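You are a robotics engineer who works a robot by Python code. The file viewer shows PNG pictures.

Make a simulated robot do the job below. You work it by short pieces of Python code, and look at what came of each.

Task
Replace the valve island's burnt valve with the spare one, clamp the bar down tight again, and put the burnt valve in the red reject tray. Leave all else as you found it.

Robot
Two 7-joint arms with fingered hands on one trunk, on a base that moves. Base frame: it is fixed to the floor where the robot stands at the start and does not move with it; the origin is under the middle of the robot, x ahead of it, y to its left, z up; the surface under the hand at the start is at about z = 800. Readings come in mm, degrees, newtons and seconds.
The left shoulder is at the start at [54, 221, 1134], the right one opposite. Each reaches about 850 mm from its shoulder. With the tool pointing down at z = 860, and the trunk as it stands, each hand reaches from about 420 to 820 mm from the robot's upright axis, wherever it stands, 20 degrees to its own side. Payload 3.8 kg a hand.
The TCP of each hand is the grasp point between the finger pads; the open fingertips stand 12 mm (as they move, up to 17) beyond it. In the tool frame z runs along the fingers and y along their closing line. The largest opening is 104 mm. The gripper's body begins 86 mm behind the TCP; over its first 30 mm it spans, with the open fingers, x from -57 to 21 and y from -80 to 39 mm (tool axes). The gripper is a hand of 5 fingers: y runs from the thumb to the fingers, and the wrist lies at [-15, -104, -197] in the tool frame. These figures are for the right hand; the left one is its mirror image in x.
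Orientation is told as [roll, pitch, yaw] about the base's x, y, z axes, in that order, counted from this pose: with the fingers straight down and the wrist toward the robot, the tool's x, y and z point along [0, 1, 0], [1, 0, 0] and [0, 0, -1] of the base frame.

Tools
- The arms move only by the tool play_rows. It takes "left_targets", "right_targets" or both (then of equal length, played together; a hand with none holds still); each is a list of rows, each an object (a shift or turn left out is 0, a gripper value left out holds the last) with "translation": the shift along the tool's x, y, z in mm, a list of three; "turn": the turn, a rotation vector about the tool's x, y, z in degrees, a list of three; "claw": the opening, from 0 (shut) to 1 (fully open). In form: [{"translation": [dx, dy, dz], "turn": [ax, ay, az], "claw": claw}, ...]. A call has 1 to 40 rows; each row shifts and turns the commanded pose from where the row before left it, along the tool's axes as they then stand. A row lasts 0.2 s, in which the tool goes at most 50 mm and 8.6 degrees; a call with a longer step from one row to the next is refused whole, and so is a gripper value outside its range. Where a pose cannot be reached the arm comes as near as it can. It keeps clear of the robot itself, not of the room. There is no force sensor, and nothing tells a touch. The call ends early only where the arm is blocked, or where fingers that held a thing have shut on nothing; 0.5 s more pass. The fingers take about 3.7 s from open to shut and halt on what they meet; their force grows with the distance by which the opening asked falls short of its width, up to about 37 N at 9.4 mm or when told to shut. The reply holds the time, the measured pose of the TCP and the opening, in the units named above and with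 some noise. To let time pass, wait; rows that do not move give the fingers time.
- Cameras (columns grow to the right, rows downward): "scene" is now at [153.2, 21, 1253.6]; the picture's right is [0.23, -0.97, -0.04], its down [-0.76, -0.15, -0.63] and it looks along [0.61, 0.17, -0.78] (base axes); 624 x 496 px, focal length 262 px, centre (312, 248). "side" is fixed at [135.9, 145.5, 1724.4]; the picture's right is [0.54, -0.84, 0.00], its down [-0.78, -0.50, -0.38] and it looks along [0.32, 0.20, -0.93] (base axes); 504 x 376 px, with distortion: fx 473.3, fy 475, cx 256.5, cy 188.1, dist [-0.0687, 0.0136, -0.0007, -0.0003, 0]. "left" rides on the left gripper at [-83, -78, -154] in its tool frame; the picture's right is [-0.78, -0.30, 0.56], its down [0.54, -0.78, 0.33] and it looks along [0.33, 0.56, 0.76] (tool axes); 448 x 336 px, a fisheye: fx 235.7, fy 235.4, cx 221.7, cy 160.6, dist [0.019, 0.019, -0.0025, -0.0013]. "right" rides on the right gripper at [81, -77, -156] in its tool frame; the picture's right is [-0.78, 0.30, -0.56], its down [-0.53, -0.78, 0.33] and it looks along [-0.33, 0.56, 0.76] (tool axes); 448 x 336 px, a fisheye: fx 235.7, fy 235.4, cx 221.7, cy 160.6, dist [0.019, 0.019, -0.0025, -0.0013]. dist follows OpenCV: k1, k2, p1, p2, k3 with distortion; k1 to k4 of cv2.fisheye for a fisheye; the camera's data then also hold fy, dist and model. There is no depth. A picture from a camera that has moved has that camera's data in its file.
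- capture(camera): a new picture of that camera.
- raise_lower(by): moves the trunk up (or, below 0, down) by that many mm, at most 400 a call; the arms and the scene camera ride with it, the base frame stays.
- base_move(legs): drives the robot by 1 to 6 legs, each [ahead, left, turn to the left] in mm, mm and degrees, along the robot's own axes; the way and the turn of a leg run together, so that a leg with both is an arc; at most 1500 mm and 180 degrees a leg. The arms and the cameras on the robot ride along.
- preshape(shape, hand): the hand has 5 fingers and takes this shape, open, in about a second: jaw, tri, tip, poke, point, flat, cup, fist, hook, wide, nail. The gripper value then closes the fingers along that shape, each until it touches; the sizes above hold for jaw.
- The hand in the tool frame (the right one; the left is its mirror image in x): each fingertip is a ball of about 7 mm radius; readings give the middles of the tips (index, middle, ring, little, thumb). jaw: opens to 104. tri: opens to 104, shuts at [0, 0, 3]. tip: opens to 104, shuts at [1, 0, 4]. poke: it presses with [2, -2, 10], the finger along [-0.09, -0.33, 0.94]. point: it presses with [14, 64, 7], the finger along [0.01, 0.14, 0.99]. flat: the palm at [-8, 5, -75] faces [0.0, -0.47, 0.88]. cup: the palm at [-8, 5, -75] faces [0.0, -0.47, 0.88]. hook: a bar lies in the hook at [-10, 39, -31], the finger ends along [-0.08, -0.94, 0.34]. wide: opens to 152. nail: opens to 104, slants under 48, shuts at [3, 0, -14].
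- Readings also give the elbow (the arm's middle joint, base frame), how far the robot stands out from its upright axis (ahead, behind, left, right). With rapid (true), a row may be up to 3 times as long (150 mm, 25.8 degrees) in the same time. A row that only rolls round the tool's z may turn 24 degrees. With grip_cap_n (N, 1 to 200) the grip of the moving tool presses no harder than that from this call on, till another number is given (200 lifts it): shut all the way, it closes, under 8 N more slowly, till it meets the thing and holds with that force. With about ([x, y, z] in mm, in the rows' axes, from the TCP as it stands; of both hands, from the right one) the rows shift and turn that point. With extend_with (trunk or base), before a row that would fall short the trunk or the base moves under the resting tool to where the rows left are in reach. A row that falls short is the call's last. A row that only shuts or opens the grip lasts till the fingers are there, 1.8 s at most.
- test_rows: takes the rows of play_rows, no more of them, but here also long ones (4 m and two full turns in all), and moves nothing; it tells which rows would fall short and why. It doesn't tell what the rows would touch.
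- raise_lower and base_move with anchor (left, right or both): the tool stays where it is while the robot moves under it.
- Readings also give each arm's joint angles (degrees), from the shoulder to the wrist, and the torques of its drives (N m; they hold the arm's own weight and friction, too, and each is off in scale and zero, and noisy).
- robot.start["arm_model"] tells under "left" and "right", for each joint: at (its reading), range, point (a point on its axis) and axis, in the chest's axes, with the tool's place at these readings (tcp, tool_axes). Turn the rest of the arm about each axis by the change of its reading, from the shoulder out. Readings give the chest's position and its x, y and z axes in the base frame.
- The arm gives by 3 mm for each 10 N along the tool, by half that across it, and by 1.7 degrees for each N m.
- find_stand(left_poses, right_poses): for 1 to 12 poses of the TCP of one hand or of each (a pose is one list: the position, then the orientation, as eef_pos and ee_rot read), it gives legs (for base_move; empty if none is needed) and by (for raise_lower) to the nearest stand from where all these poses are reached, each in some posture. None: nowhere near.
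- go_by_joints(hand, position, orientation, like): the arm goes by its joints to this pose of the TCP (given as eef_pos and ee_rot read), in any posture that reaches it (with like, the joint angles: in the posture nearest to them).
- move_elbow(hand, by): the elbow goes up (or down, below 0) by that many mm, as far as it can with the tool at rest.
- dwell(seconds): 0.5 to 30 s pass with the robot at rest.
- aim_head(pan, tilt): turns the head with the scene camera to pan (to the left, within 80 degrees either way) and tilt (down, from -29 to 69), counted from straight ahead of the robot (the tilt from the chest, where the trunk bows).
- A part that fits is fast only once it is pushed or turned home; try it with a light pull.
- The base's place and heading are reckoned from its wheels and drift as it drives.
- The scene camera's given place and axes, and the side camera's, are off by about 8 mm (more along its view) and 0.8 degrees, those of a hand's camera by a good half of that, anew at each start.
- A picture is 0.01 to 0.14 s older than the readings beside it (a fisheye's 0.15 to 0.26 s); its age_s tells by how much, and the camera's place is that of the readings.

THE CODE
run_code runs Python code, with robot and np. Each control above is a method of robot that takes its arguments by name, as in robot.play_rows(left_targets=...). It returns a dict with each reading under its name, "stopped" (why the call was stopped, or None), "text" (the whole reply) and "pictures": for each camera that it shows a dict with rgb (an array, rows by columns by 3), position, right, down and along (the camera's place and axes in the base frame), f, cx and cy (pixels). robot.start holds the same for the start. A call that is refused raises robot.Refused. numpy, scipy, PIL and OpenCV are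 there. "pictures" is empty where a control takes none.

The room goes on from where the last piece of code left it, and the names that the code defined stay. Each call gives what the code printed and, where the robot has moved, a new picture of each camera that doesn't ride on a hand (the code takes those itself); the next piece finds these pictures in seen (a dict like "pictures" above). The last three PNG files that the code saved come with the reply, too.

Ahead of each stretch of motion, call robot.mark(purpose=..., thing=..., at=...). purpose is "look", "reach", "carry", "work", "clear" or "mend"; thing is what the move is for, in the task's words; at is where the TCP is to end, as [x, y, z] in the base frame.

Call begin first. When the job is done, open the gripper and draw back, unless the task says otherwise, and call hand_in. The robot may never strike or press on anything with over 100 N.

Request:
begin()

```text
The code runs in /workdir/runs/start0.
t: 0.0
left_eef_pos: [370.3, 466.0, 981.6]
left_ee_rot: [-0.2, 0.0, 0.0]
left_grip_width: 103.6
left_shape: jaw
left_fingertips: [[-5.9, 57.9, 3.8], [11.0, 58.4, 3.5], [27.5, 60.3, 0.5], [42.8, 57.1, -19.1], [0.1, -59.3, 2.0]]
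left_joint angles: [-3.7, 46.3, 51.4, 125.3, 64.3, -99.8, -1.3]
left_joint torques: [3.41, 10.67, 4.89, 2.3, 0.08, 0.85, -0.2]
left_elbow: [31.0, 448.0, 947.4]
right_eef_pos: [430.2, 20.0, 985.2]
right_ee_rot: [-0.1, 0.0, 0.0]
right_grip_width: 103.8
right_shape: jaw
right_fingertips: [[6.6, 58.1, 3.0], [-10.8, 58.9, 4.1], [-28.3, 58.3, -0.5], [-43.8, 57.1, -19.2], [-0.1, -58.9, 1.9]]
right_joint angles: [87.9, 23.4, -72.2, 121.5, -130.5, 106.9, -95.3]
right_joint torques: [13.76, -0.44, 7.82, -0.03, -0.62, -0.11, -0.1]
right_elbow: [329.8, -311.8, 1089.4]
trunk travel left (down, up): [-213.0, 243.0]
robot x, y, heading: [-0.7, -0.6, -0.1]
stands out: [506.0, 320.0, 530.0, 374.0]
chest position: [14.2, -0.8, 1138.5]
chest axes: [[0.9879, 0.0, -0.1553], [0.0, 1.0, -0.0001], [0.1553, 0.0001, 0.9879]]
head pan, tilt: [13.2, 42.4]
at 0 s; pictures: scene, side
```

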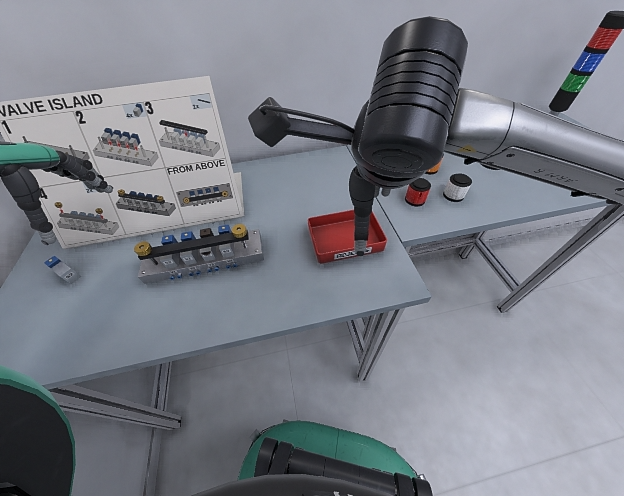

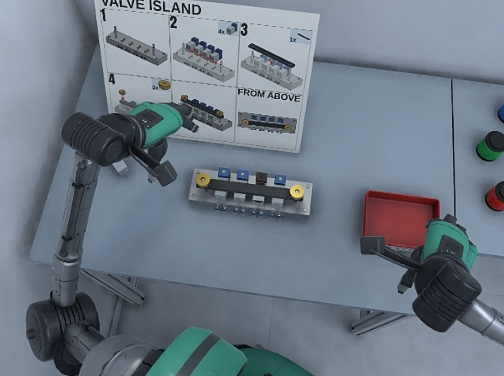

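```python
from PIL import Image
import cv2
print(robot.start.keys())
P={}
for c in ['scene','side','left','right']:
    r=robot.capture(camera=c)
    p=r['pictures'][c]; P[c]=p
    print(c,{k:v for k,v in p.items() if k!='rgb'})
def crop(p,box,s,name):
    im=Image.fromarray(p['rgb']).crop(box); im=im.resize((int(im.width*s),int(im.height*s)),Image.BICUBIC); im.save(name)
crop(P['side'],(90,0,330,240),5,'a.png')
crop(P['scene'],(0,70,280,300),4.5,'b.png')
a=np.hstack([P['left']['rgb'],P['right']['rgb']])
Image.fromarray(a).resize((448*4,336*2),Image.BICUBIC).save('c.png')
print(robot.start['arm_model'])
```

```text
dict_keys(['stopped', 'text', 't', 'left_eef_pos', 'left_ee_rot', 'left_grip_width', 'left_shape', 'left_fingertips', 'left_joint angles', 'left_joint torques', 'left_elbow', 'right_eef_pos', 'right_ee_rot', 'right_grip_width', 'right_shape', 'right_fingertips', 'right_joint angles', 'right_joint torques', 'right_elbow', 'trunk travel left (down, up)', 'robot x, y, heading', 'stands out', 'chest position', 'chest axes', 'head pan, tilt', 'pictures', 'arm_model'])
scene {'position': array([ 153.2,   21. , 1253.6]), 'right': array([ 0.2257, -0.9736, -0.0354]), 'down': array([-0.7628, -0.154 , -0.628 ]), 'along': array([ 0.6059,  0.1687, -0.7774]), 'f': 261.8, 'cx': 312.0, 'cy': 248.0, 'age_s': 0.126}
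side {'position': array([ 135.9,  145.5, 1724.4]), 'right': array([ 0.5403, -0.8415,  0.    ]), 'down': array([-0.7794, -0.5004, -0.3769]), 'along': array([ 0.3172,  0.2037, -0.9262]), 'f': 473.3, 'cx': 256.5, 'cy': 188.1, 'fy': 475.0, 'dist': array([-0.0687,  0.0136, -0.0007, -0.0003,  0.    ]), 'model': 'radial', 'age_s': 0.12}
left {'position': array([ 292.8,  384.8, 1136.7]), 'right': array([-0.2968, -0.7762, -0.5562]), 'down': array([-0.7769,  0.5349, -0.3321]), 'along': array([ 0.5553,  0.3336, -0.7619]), 'f': 235.7, 'cx': 221.7, 'cy': 160.6, 'fy': 235.4, 'dist': array([ 0.019 ,  0.019 , -0.0025, -0.0013]), 'model': 'fisheye', 'age_s': 0.233}
right {'position': array([ 352. ,  101.1, 1138.8]), 'right': array([ 0.2962, -0.7766,  0.5559]), 'down': array([-0.777 , -0.5345, -0.3327]), 'along': array([ 0.5555, -0.3334, -0.7618]), 'f': 235.7, 'cx': 221.7, 'cy': 160.6, 'fy': 235.4, 'dist': array([ 0.019 ,  0.019 , -0.0025, -0.0013]), 'model': 'fisheye', 'age_s': 0.179}
{'left': {'at': [-3.67, 46.33, 51.36, 125.29, 64.3, -99.78, -1.27], 'range': [[-66.0, 170.0], [-23.0, 147.0], [-147.0, 147.0], [2.0, 144.0], [-164.0, 164.0], [-115.0, 115.0], [-172.0, 172.0]], 'point': [[39.7, 152.0, 0.2], [39.7, 221.0, 0.3], [35.9, 284.4, -60.1], [46.4, 448.2, -185.4], [115.7, 477.2, -106.5], [241.4, 482.1, 77.7], [280.9, 482.1, 39.5]], 'axis': [[0.0, -1.0, -0.0001], [0.998, 0.0, -0.0638], [0.044, -0.7234, 0.689], [0.7507, -0.4311, -0.5006], [-0.5635, -0.0222, -0.8258], [0.0148, -0.9998, 0.0167], [-0.7183, 0.001, 0.6957]], 'slides': [False, False, False, False, False, False, False], 'tcp': [375.1, 466.9, -100.9], 'tool_axes': [[0.0007, 1.0, -0.0008], [0.9879, -0.0006, 0.1549], [0.1549, -0.0008, -0.9879]]}, 'right': {'at': [87.89, 23.4, -72.24, 121.47, -130.55, 106.87, -95.31], 'range': [[-66.0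, 170.0], [-23.0, 147.0], [-147.0, 147.0], [2.0, 144.0], [-164.0, 164.0], [-115.0, 115.0], [-172.0, 172.0]], 'point': [[39.7, -152.2, 0.2], [39.7, -221.2, 0.2], [120.1, -256.0, -2.7], [319.1, -311.3, -1.0], [332.8, -207.9, 30.6], [300.0, 4.6, 89.9], [339.5, 4.6, 51.6]], 'axis': [[0.0, -1.0, -0.0001], [-0.0365, 0.0001, -0.9993], [0.9171, -0.3971, -0.0336], [-0.0863, -0.2801, 0.9561], [-0.147, 0.9527, 0.2659], [-0.6926, 0.0927, -0.7153], [0.7184, 0.0003, -0.6956]], 'slides': [False, False, False, False, False, False, False], 'tcp': [433.8, 19.7, -88.8], 'tool_axes': [[0.0, 1.0, 0.0004], [0.9879, -0.0001, 0.1551], [0.1551, 0.0004, -0.9879]]}}
at 0 s; pictures: a.png, b.png, c.png
```

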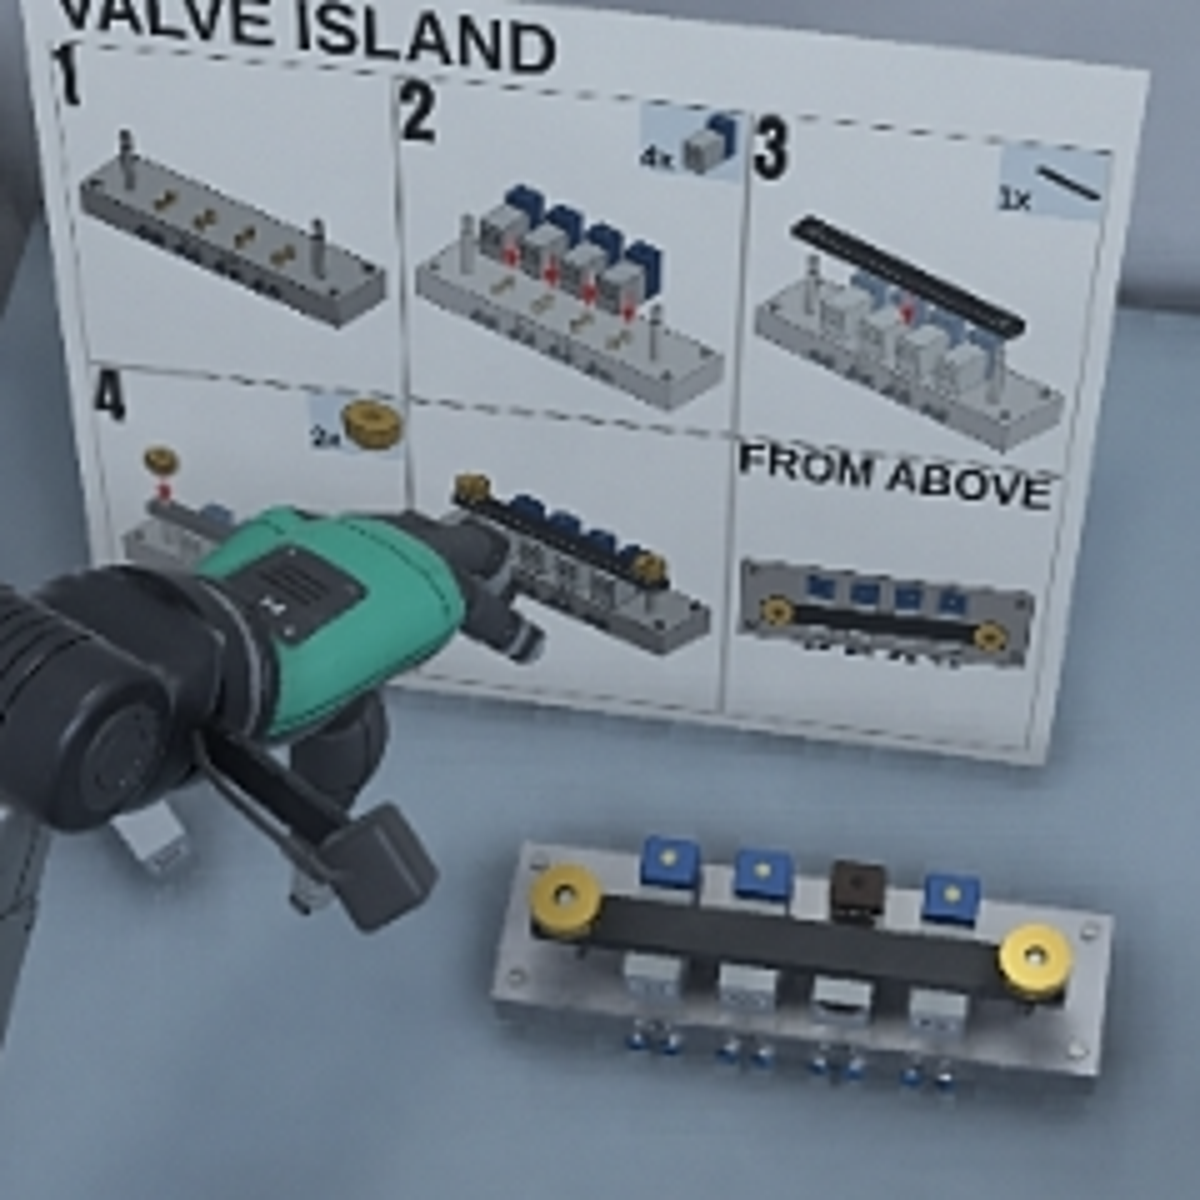

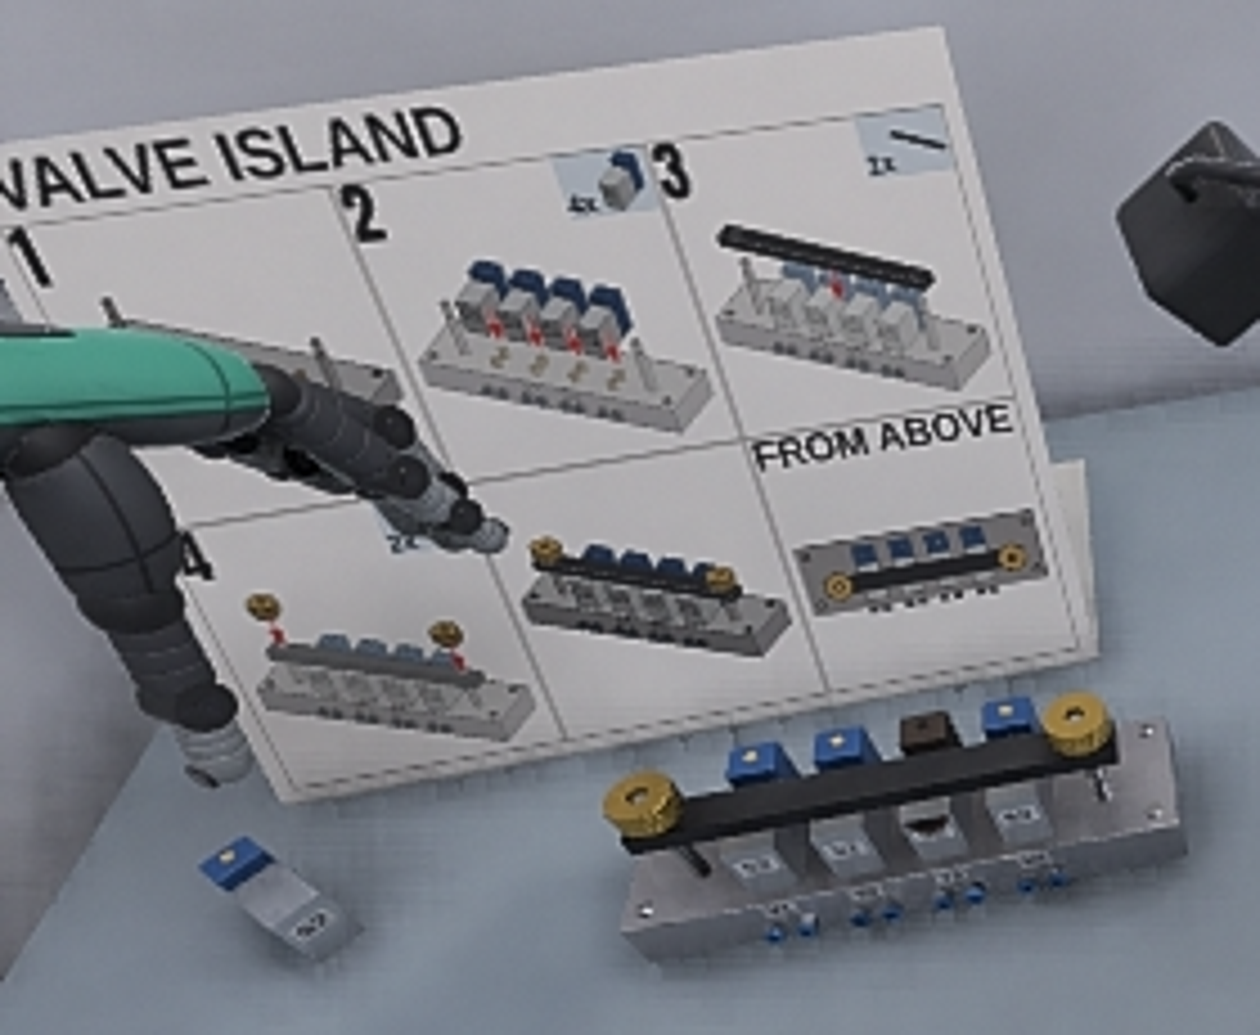

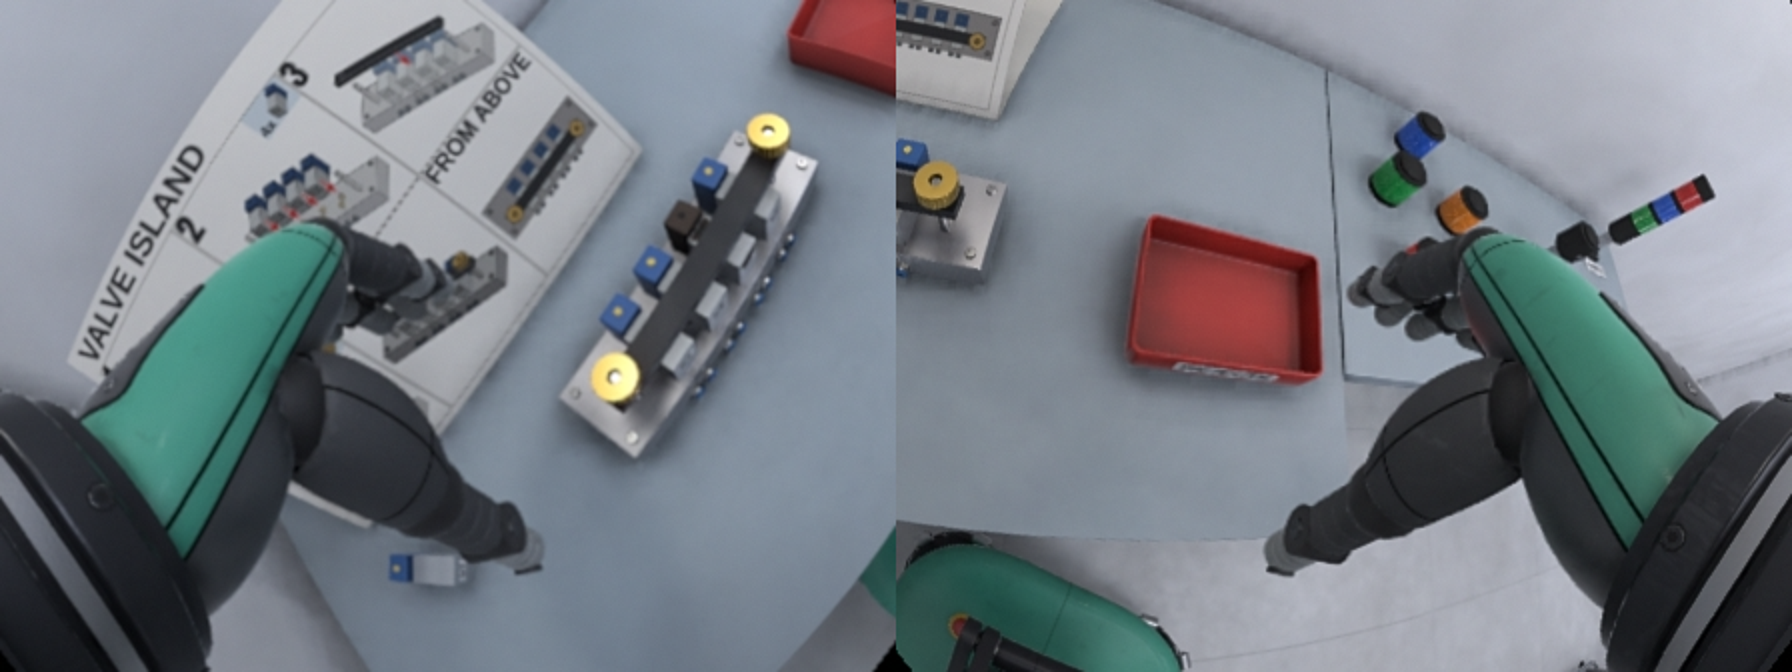

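```python
from scipy.spatial.transform import Rotation as Rot
from scipy.optimize import least_squares
from PIL import ImageDraw
def cap(c,n=4):
    ps=[robot.capture(camera=c)['pictures'][c] for i in range(n)]
    p=dict(ps[-1]); p['rgb']=np.clip(np.mean([q['rgb'].astype(float) for q in ps],0),0,255).astype(np.uint8)
    for k in ['position','right','down','along']: p[k]=np.mean([q[k] for q in ps],0)
    return p
def KK(p): return np.array([[p['f'],0,p['cx']],[0,p.get('fy',p['f']),p['cy']],[0,0,1.]])
def RR(p): return np.array([p['right'],p['down'],p['along']]).T
def ray(p,uv):
    uv=np.array(uv,float).reshape(-1,1,2)
    m=p.get('model')
    if m=='fisheye': n=cv2.fisheye.undistortPoints(uv,KK(p),np.array(p['dist'],float))
    elif m=='radial': n=cv2.undistortPoints(uv,KK(p),np.array(p['dist'],float))
    else: n=cv2.undistortPoints(uv,KK(p),None)
    n=n.reshape(-1,2); d=np.c_[n,np.ones(len(n))]@RR(p).T
    d/=np.linalg.norm(d,axis=1)[:,None]
    return d if len(d)>1 else d[0]
def proj(p,X):
    X=np.array(X,float).reshape(-1,3); c=(X-p['position'])@RR(p)
    m=p.get('model')
    if m=='fisheye':
        r=np.hypot(c[:,0],c[:,1]); th=np.arctan2(r,c[:,2]); k=p['dist']
        td=th*(1+k[0]*th**2+k[1]*th**4+k[2]*th**6+k[3]*th**8)
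        uv=np.c_[p['f']*td*c[:,0]/r+p['cx'],p['fy']*td*c[:,1]/r+p['cy']]
    else:
        uv=cv2.projectPoints(c.reshape(-1,1,3),np.zeros(3),np.zeros(3),KK(p),np.array(p['dist'],float) if m=='radial' else None)[0].reshape(-1,2)
    return uv if len(uv)>1 else uv[0]
def onz(p,uv,z):
    d=ray(p,uv); return p['position']+d*(z-p['position'][2])/d[2]
def tri(obs):
    A=np.zeros((3,3));b=np.zeros(3)
    for p,uv in obs:
        d=ray(p,uv); M=np.eye(3)-np.outer(d,d); A+=M; b+=M@p['position']
    X=np.linalg.solve(A,b)
    return X,[np.round(proj(p,X)-uv,1) for p,uv in obs]
def zoom(p,box,s,name=None,pts=None,grid=10,gam=1.0):
    rgb=p['rgb']
    if gam!=1: rgb=(255*(rgb/255.)**gam).astype(np.uint8)
    im=Image.fromarray(rgb).crop(box); im=im.resize((int(im.width*s),int(im.height*s)),Image.BICUBIC)
    d=ImageDraw.Draw(im)
    if grid:
        for x in range((box[0]//grid+1)*grid,box[2],grid):
            X=(x-box[0]+.5)*s; d.line([X,0,X,8],fill=(255,255,0)); d.text((X-8,9),str(x),fill=(255,255,0))
        for y in range((box[1]//grid+1)*grid,box[3],grid):
            Y=(y-box[1]+.5)*s; d.line([0,Y,8,Y],fill=(255,255,0)); d.text((10,Y-5),str(y),fill=(255,255,0))
    if pts is not None:
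        for u,v in np.array(pts).reshape(-1,2):
            X=(u-box[0]+.5)*s;Y=(v-box[1]+.5)*s; d.ellipse([X-1.5,Y-1.5,X+1.5,Y+1.5],fill=(255,0,0))
    if name: im.save(name)
    return im
P0={c:cap(c,6) for c in ['scene','side','left','right']}
zoom(P0['side'],(180,155,320,230),10,'a.png')
zoom(P0['scene'],(125,210,275,295),10,'b.png')
zoom(P0['left'],(270,45,420,240),7,'c.png')
```

```text
at 0 s; pictures: a.png, b.png, c.png
```

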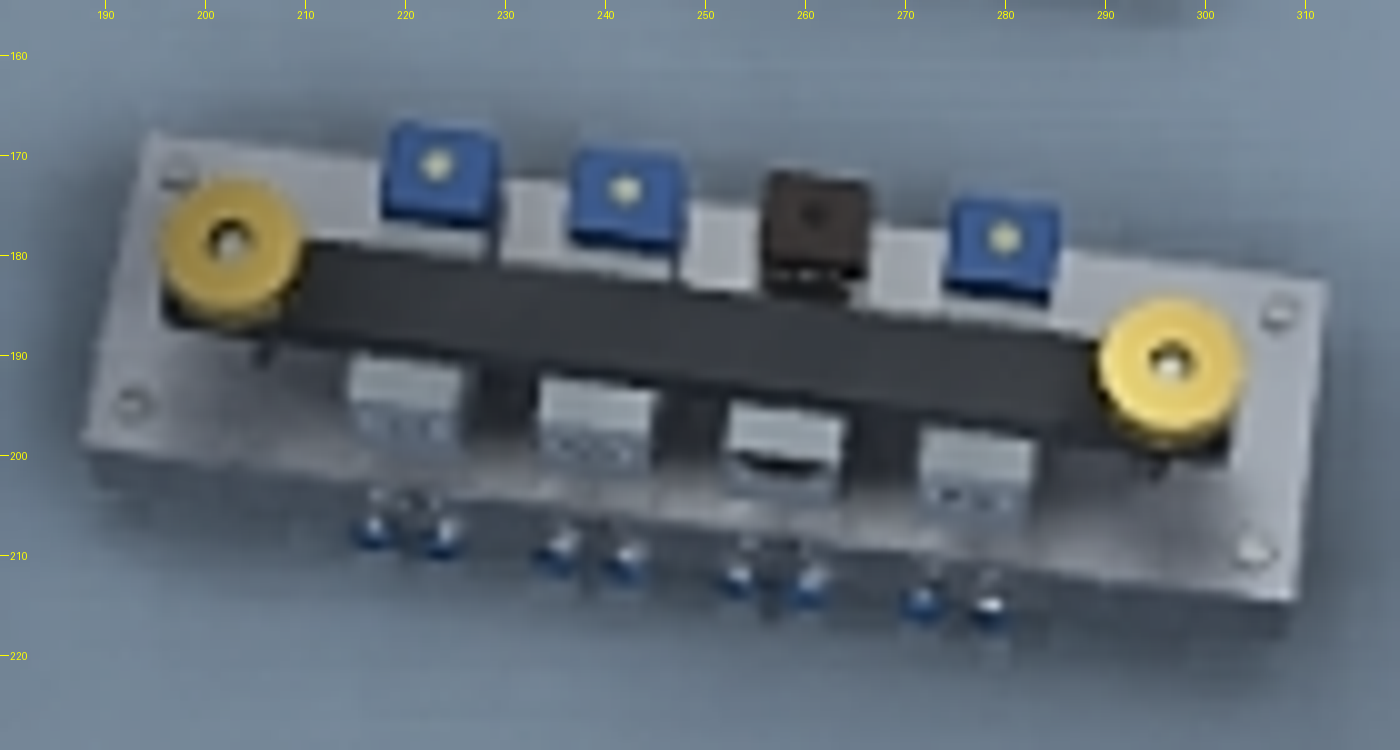

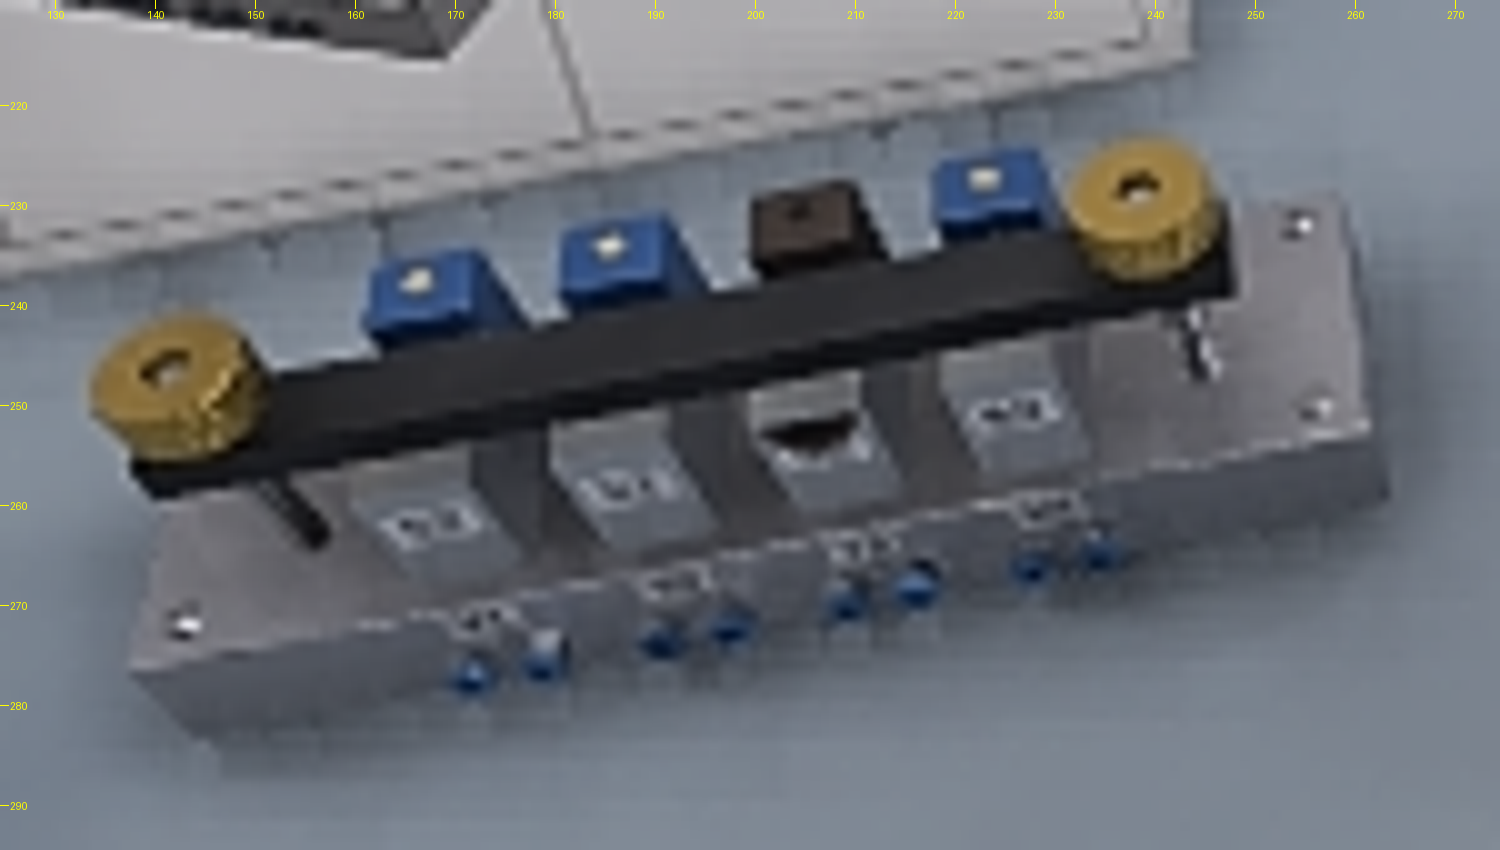

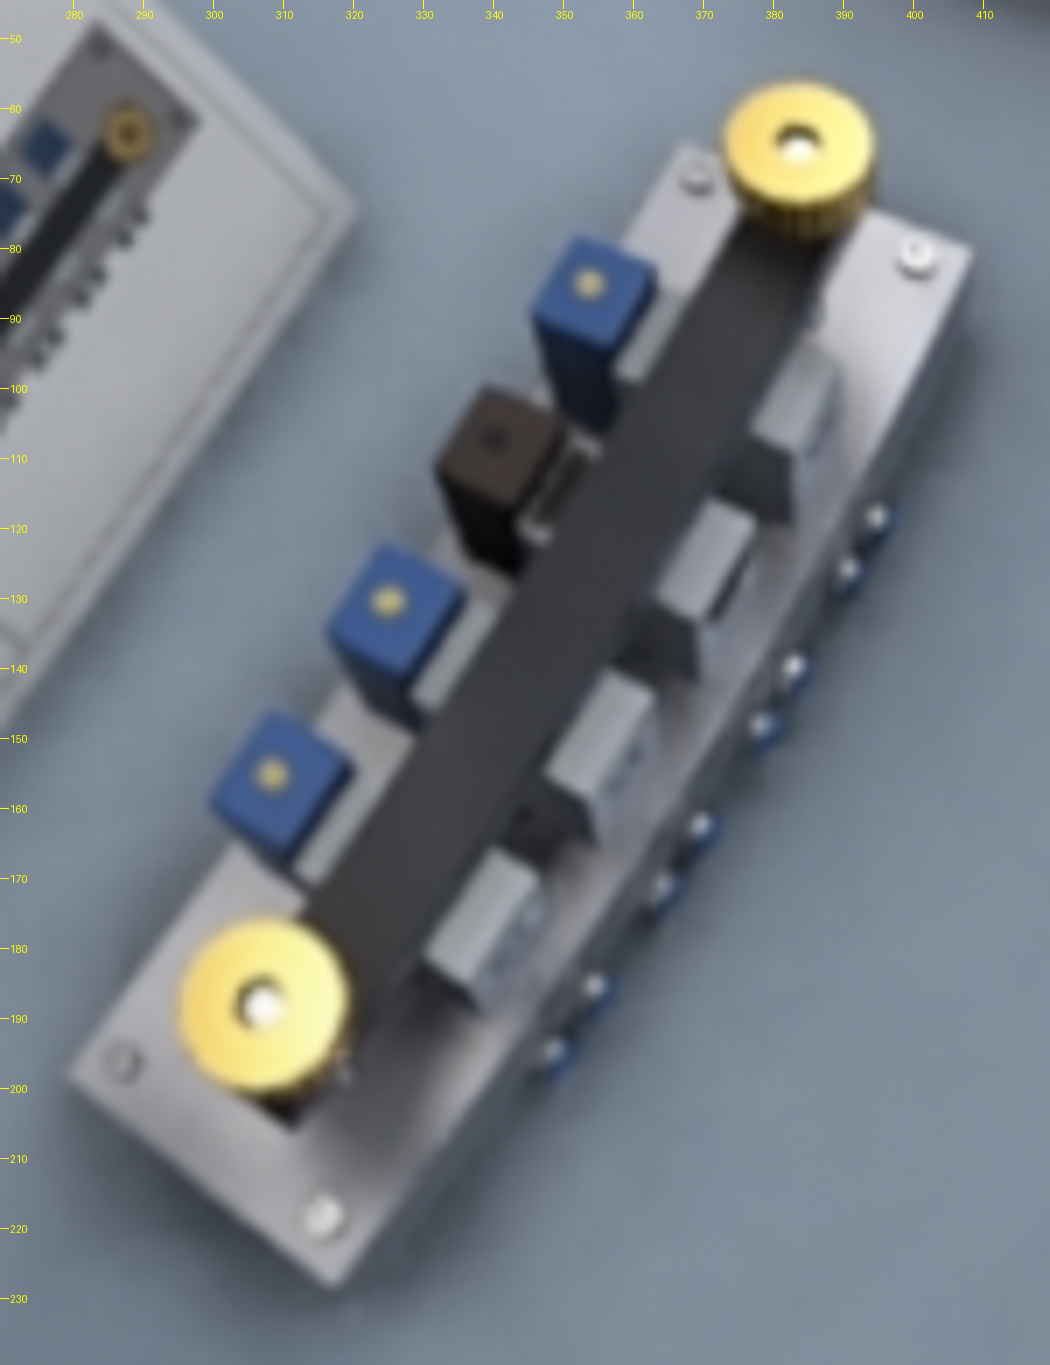

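```python
zoom(P0['right'],(0,55,75,155),10,'a.png')
a=zoom(P0['scene'],(35,245,90,295),12); b=zoom(P0['left'],(185,260,245,310),12); c=zoom(P0['side'],(100,140,145,190),12)
Image.fromarray(np.hstack([np.array(a),np.array(b),np.array(c)])).save('b.png')
zoom(P0['side'],(95,10,315,100),8,'c.png')
```

```text
at 0 s; pictures: a.png, b.png, c.png
```

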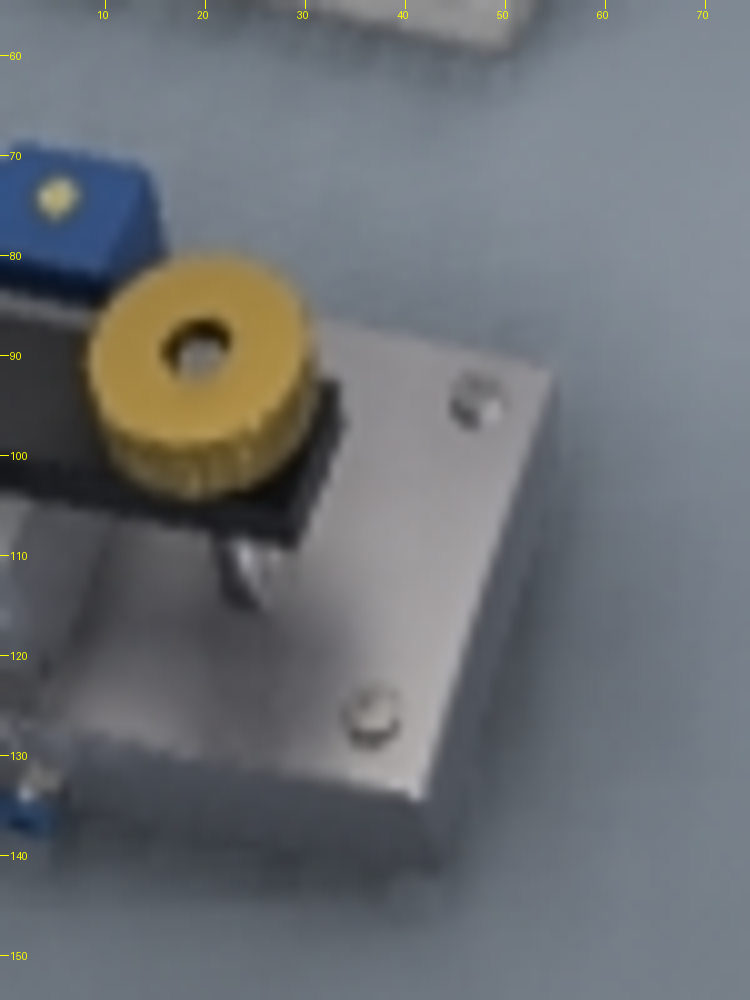

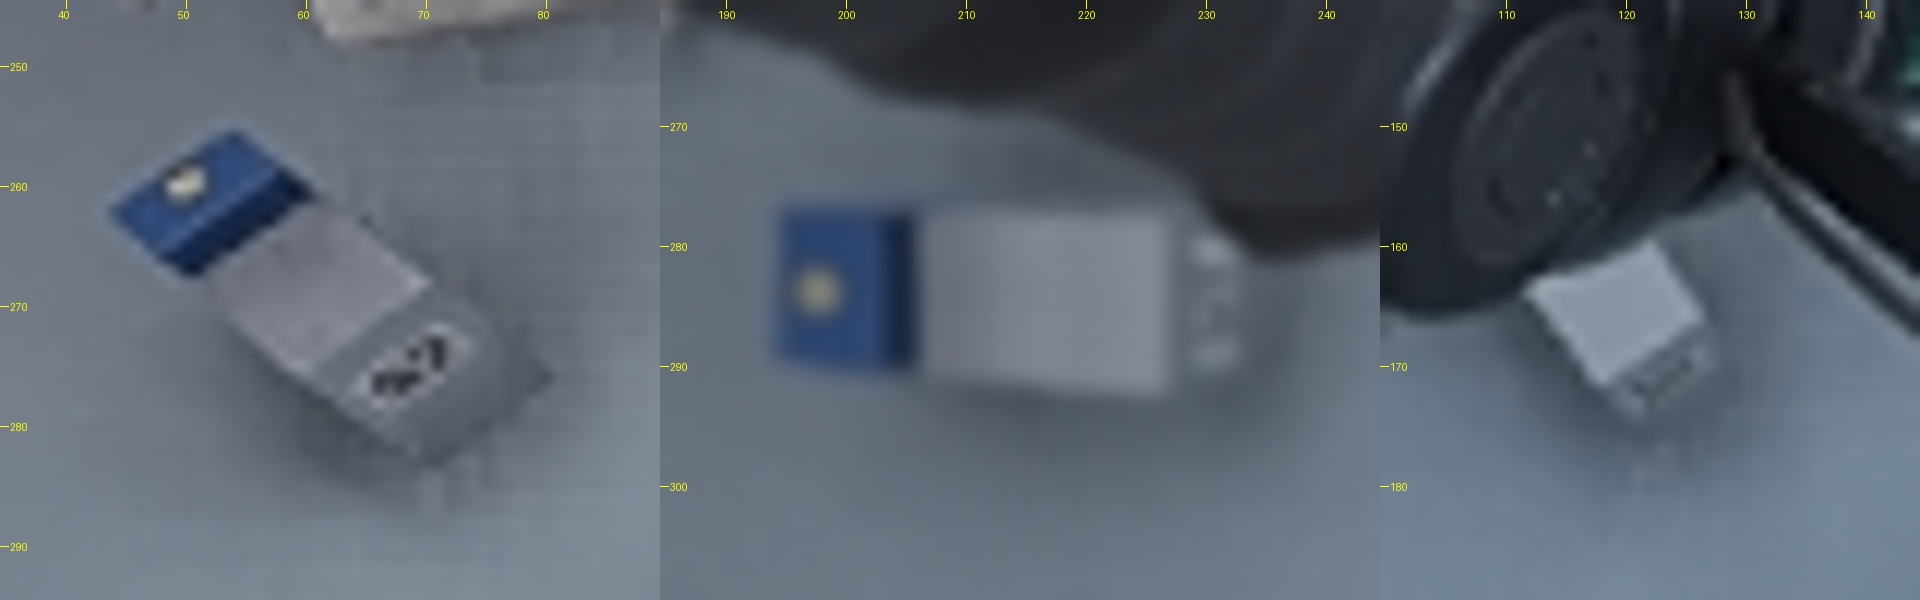

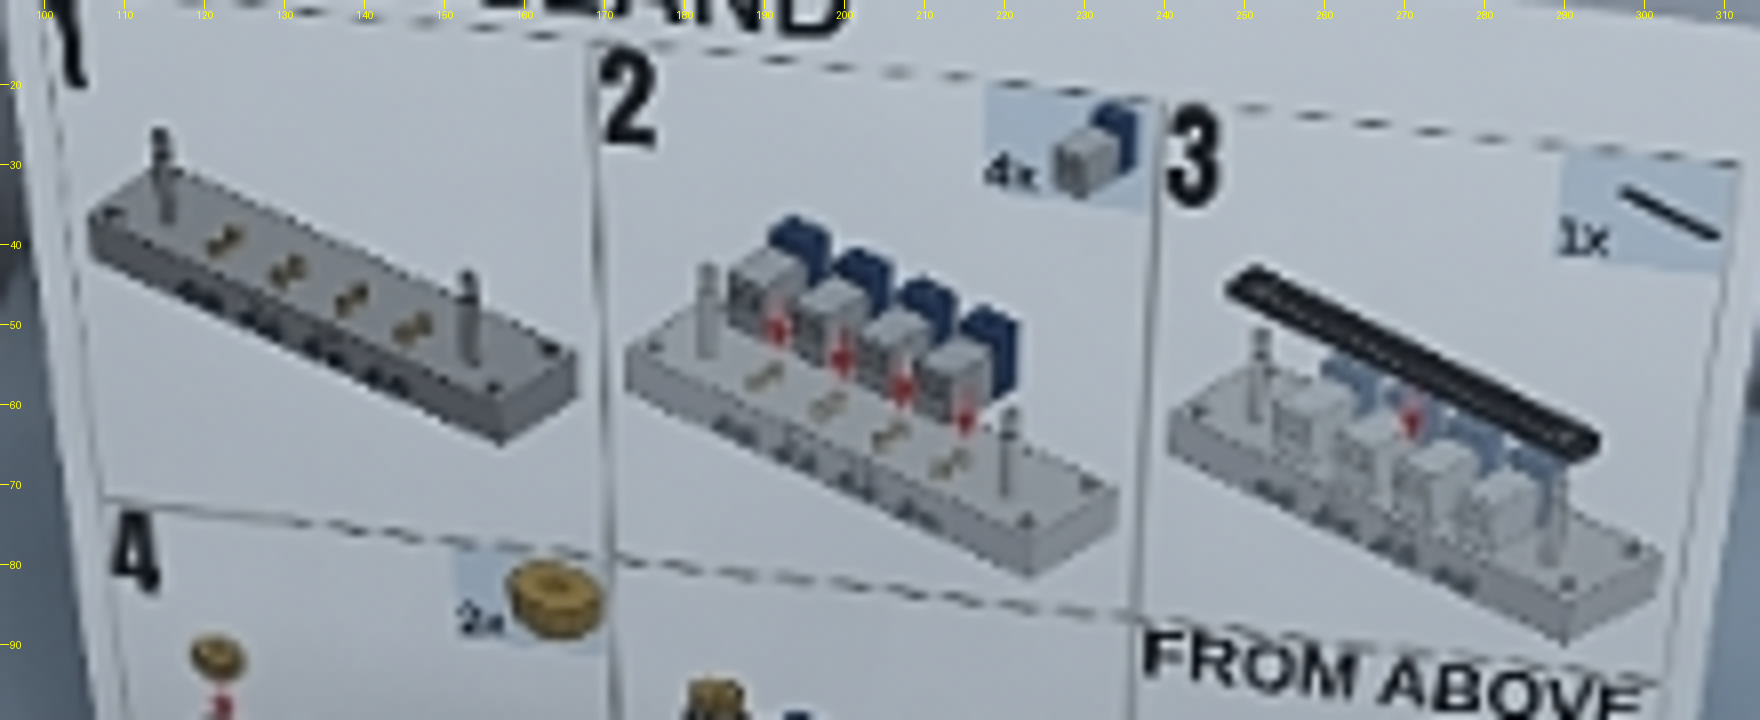

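```python
F={
'nutL':dict(side=(202.5,178.7),scene=(141.3,246.5),left=(307.1,187.8)),
'nutR':dict(side=(296.6,190.6),scene=(238.3,228.2),left=(383.6,64.9),right=(19.3,89.3)),
'led1':dict(side=(223.2,171.0),scene=(166.2,237.5),left=(308.4,155.2)),
'led2':dict(side=(242.1,173.4),scene=(185.4,234.1),left=(324.9,130.4)),
'led3':dict(side=(261.0,175.8),scene=(204.3,230.6),left=(340.2,107.1)),
'led4':dict(side=(280.0,178.3),scene=(223.0,227.3),left=(353.6,85.1),right=(5.2,74.2)),
'sBL':dict(side=(197.3,172.0),left=(287.1,196.2)),
'sFL':dict(side=(192.8,194.8),scene=(143,271.8),left=(315.6,218.4)),
'sBR':dict(side=(307.4,185.8),scene=(254.3,231.9),left=(369.2,69.9),right=(47.3,94.7)),
'sFR':dict(side=(304.9,209.5),scene=(256.3,250.3),left=(400.4,81.1),right=(36.6,126.1)),
'cBL':dict(side=(194.3,167.7),left=(279.1,198.2)),
'cFL':dict(side=(187.8,198.8),scene=(137.5,276.5),left=(317.1,228.8)),
'cBR':dict(side=(312.3,182.8),scene=(258.5,228.8),left=(367.2,64.5),right=(54.8,91.5)),
'cFR':dict(side=(309.1,214.6),scene=(261.7,252.5),left=(408.6,80.4),right=(41.7,134.4)),
'spled':dict(scene=(50.0,259.8),left=(197.7,283.8)),
'spFR':dict(scene=(70.5,268.1),left=(226.8,277.4),side=(126.4,166)),
'spFL':dict(scene=(60.2,275.5),left=(227,292.4),side=(118.1,171.6)),
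}
def corr(p,e):
    # e: shift (cam axes) and rotvec deg (cam axes)
    q=dict(p); R=RR(p); u,s,vt=np.linalg.svd(R); R=u@vt
    q['position']=p['position']+R@e[:3]; R2=R@Rot.from_rotvec(e[3:],degrees=True).as_matrix()
    q['right'],q['down'],q['along']=R2.T; return q
X0={}
for k,o in F.items():
    X,res=tri([(P0[c],uv) for c,uv in o.items()]); X0[k]=X; print(k,X.round(1),res)
cams=['scene','side','left','right']
sig={'scene':[4,4,7,.5,.5,.5],'side':[4,4,7,.5,.5,.5],'left':[2.5,2.5,4,.28,.28,.28],'right':[2.5,2.5,4,.28,.28,.28]}
ks=list(F)
def f(x):
    r=[]
    Q={c:corr(P0[c],x[6*i:6*i+6]) for i,c in enumerate(cams)}
    for i,c in enumerate(cams): r+=list(x[6*i:6*i+6]/sig[c])
    for j,k in enumerate(ks):
        for c,uv in F[k].items(): r+=list((proj(Q[c],x[24+3*j:27+3*j])-uv)/0.35)
    return np.array(r)
s=least_squares(f,np.r_[np.zeros(24),np.concatenate([X0[k] for k in ks])])
print(s.cost); E={c:s.x[6*i:6*i+6] for i,c in enumerate(cams)}
for c in cams: print(c,E[c].round(2))
X1={k:s.x[24+3*j:27+3*j] for j,k in enumerate(ks)}
for k in ks: print(k,X1[k].round(1))
d=X1['nutR']-X1['nutL']; print(np.linalg.norm(d),np.degrees(np.arctan2(d[1],d[0])))
```

```text
nutL [380.2 417.3 888. ] [array([3.6, 3.6]), array([-1.7, -0.9]), array([-6.1,  1.9])]
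nutR [453.2 252.5 895.1] [array([3.1, 3.7]), array([-2.3, -0.8]), array([-4.3,  0.1]), array([-0.6, -0. ])]
led1 [419.6 397.4 874. ] [array([3.4, 3.5]), array([-1.7, -1. ]), array([-5.2,  1.7])]
led2 [434.5 363.  875.8] [array([3.3, 3.6]), array([-1.9, -1.1]), array([-4.7,  1.5])]
led3 [449.2 329.  877.2] [array([3.1, 3.7]), array([-2.1, -1. ]), array([-4.5,  0.9])]
led4 [465.  295.2 877.3] [array([3.2, 3.5]), array([-1.9, -1. ]), array([-4.3,  0.7]), array([-0.6,  0.1])]
sBL [373.1 428.9 925. ] [array([-0.5,  2.3]), array([-3.4, -2.9])]
sFL [357.  431.8 832.5] [array([3.5, 3.5]), array([-1.7, -0.8]), array([-5.4,  1.5])]
sBR [493.4 246.5 843.4] [array([2.9, 3.7]), array([-2. , -0.9]), array([-3.4,  0.4]), array([-0.2, -0.3])]
sFR [447.5 225.3 843.9] [array([3. , 3.6]), array([-2.5, -1.6]), array([-3.2,  0.7]), array([-0.2,  0.6])]
cBL [376.6 437.9 924.3] [array([-0.3,  2.9]), array([-4.4, -3.2])]
cFL [344.6 435.7 832.4] [array([3.4, 3.4]), array([-1.8, -0.6]), array([-5.4,  1.1])]
cBR [504.3 241.5 842.8] [array([2.8, 3.9]), array([-2.1, -0.9]), array([-3.5,  0.2]), array([-0. , -0.1])]
cFR [443.4 213.2 842.2] [array([3. , 3.6]), array([-2.8, -0.8]), array([-3.5, -0.4]), array([-0.1,  0.4])]
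spled [338.4 625.3 843.3] [array([ 0.8, -0.3]), array([-0.1,  0.8])]
spFR [337.8 595.  820.1] [array([0.7, 0.5]), array([-5.4,  1. ]), array([2.4, 2.3])]
spFL [317.  601.8 820.7] [array([0.1, 0.7]), array([-5.2, -0.3]), array([2. , 2.7])]
15.271032358942204
scene [-2.64  0.09  1.35 -0.1   0.05  0.41]
side [ 1.44  1.57  6.   -0.42  0.41  0.09]
left [-2.51  0.3   2.61 -0.2  -0.24 -0.05]
right [ 2.22  2.11 -0.02  0.04  0.17 -0.14]
nutL [379.8 414.5 888.6]
nutR [454.5 251.2 890.8]
led1 [419.5 395.3 873.2]
led2 [435.1 361.5 873.4]
led3 [450.3 327.7 873.7]
led4 [466.2 294.  873.5]
sBL [401.6 449.1 837.1]
sFL [356.7 428.9 833.8]
sBR [495.3 245.2 838.2]
sFR [449.2 223.9 838.9]
cBL [408.1 462.5 829.1]
cFL [344.2 432.8 833.7]
cBR [506.3 240.2 837.6]
cFR [445.  211.8 836.4]
spled [340.1 628.5 844.2]
spFR [334.5 579.6 836.2]
spFL [314.5 586.4 836.4]
179.60964695531706 -65.39960204716398
at 0 s; pictures: none, as the robot has not moved
```

```python
Q0={c:corr(P0[c],E[c]) for c in cams}
zoom(P0['side'],(0,0,504,376),3,'a.png',grid=20)
zoom(P0['scene'],(0,0,624,496),2.5,'b.png',grid=20)
print('spare bottom',tri([(Q0['scene'],(80.3,275.8)),(Q0['side'],(129,172))]))
for z in [800,805,810]:
    print(z,onz(Q0['scene'],(80.3,275.8),z),onz(Q0['scene'],(70,283.3),z), onz(Q0['scene'],(263,259),z), onz(Q0['scene'],(145,283.5),z),onz(Q0['right'],(43,141.5),z))
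print('sign BR',tri([(Q0['right'],(50.5,59.8)),(Q0['left'],(321,74.5)),(Q0['side'],(299,152.5))]))
print('sign BL',tri([(Q0['scene'],(62,248)),(Q0['left'],(185,263))]))
print('sign TR',tri([(Q0['scene'],(209.5,75.5)),(Q0['side'],(319.5,14))]))
```

```text
spare bottom (array([333.02383972, 580.19503023, 808.35581314]), [array([-0.3,  0.3]), array([ 0.3, -0.2])])
800 [337.15199794 590.56840242 800.        ] [316.76725703 598.00808847 800.        ] [455.01237204 218.98025891 800.        ] [348.14985303 439.17645416 800.        ] [448.84520059 216.99803486 800.        ]
805 [335.12141795 584.30677455 805.        ] [314.96188017 591.66426969 805.        ] [451.67971395 216.82380031 805.        ] [345.99777278 434.58734891 805.        ] [447.4036606  215.24846916 805.        ]
810 [333.09083796 578.04514668 810.        ] [313.1565033 585.3204509 810.       ] [448.34705585 214.6673417  810.        ] [343.84569253 429.99824365 810.        ] [445.96212061 213.49890346 810.        ]
sign BR (array([561.03044557, 301.01891064, 813.45911214]), [array([ 0.1, -0.2]), array([-0.2, -0. ]), array([-0.1,  0.2])])
sign BL (array([385.39494995, 664.17458657, 820.10079744]), [array([ 0.8, -0.5]), array([-0.1,  0.9])])
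sign TR (array([ 693.16652476,  363.81421963, 1068.09682163]), [array([ 0.4, -0.2]), array([-0.5,  0.1])])
at 0 s; pictures: a.png, b.png
```

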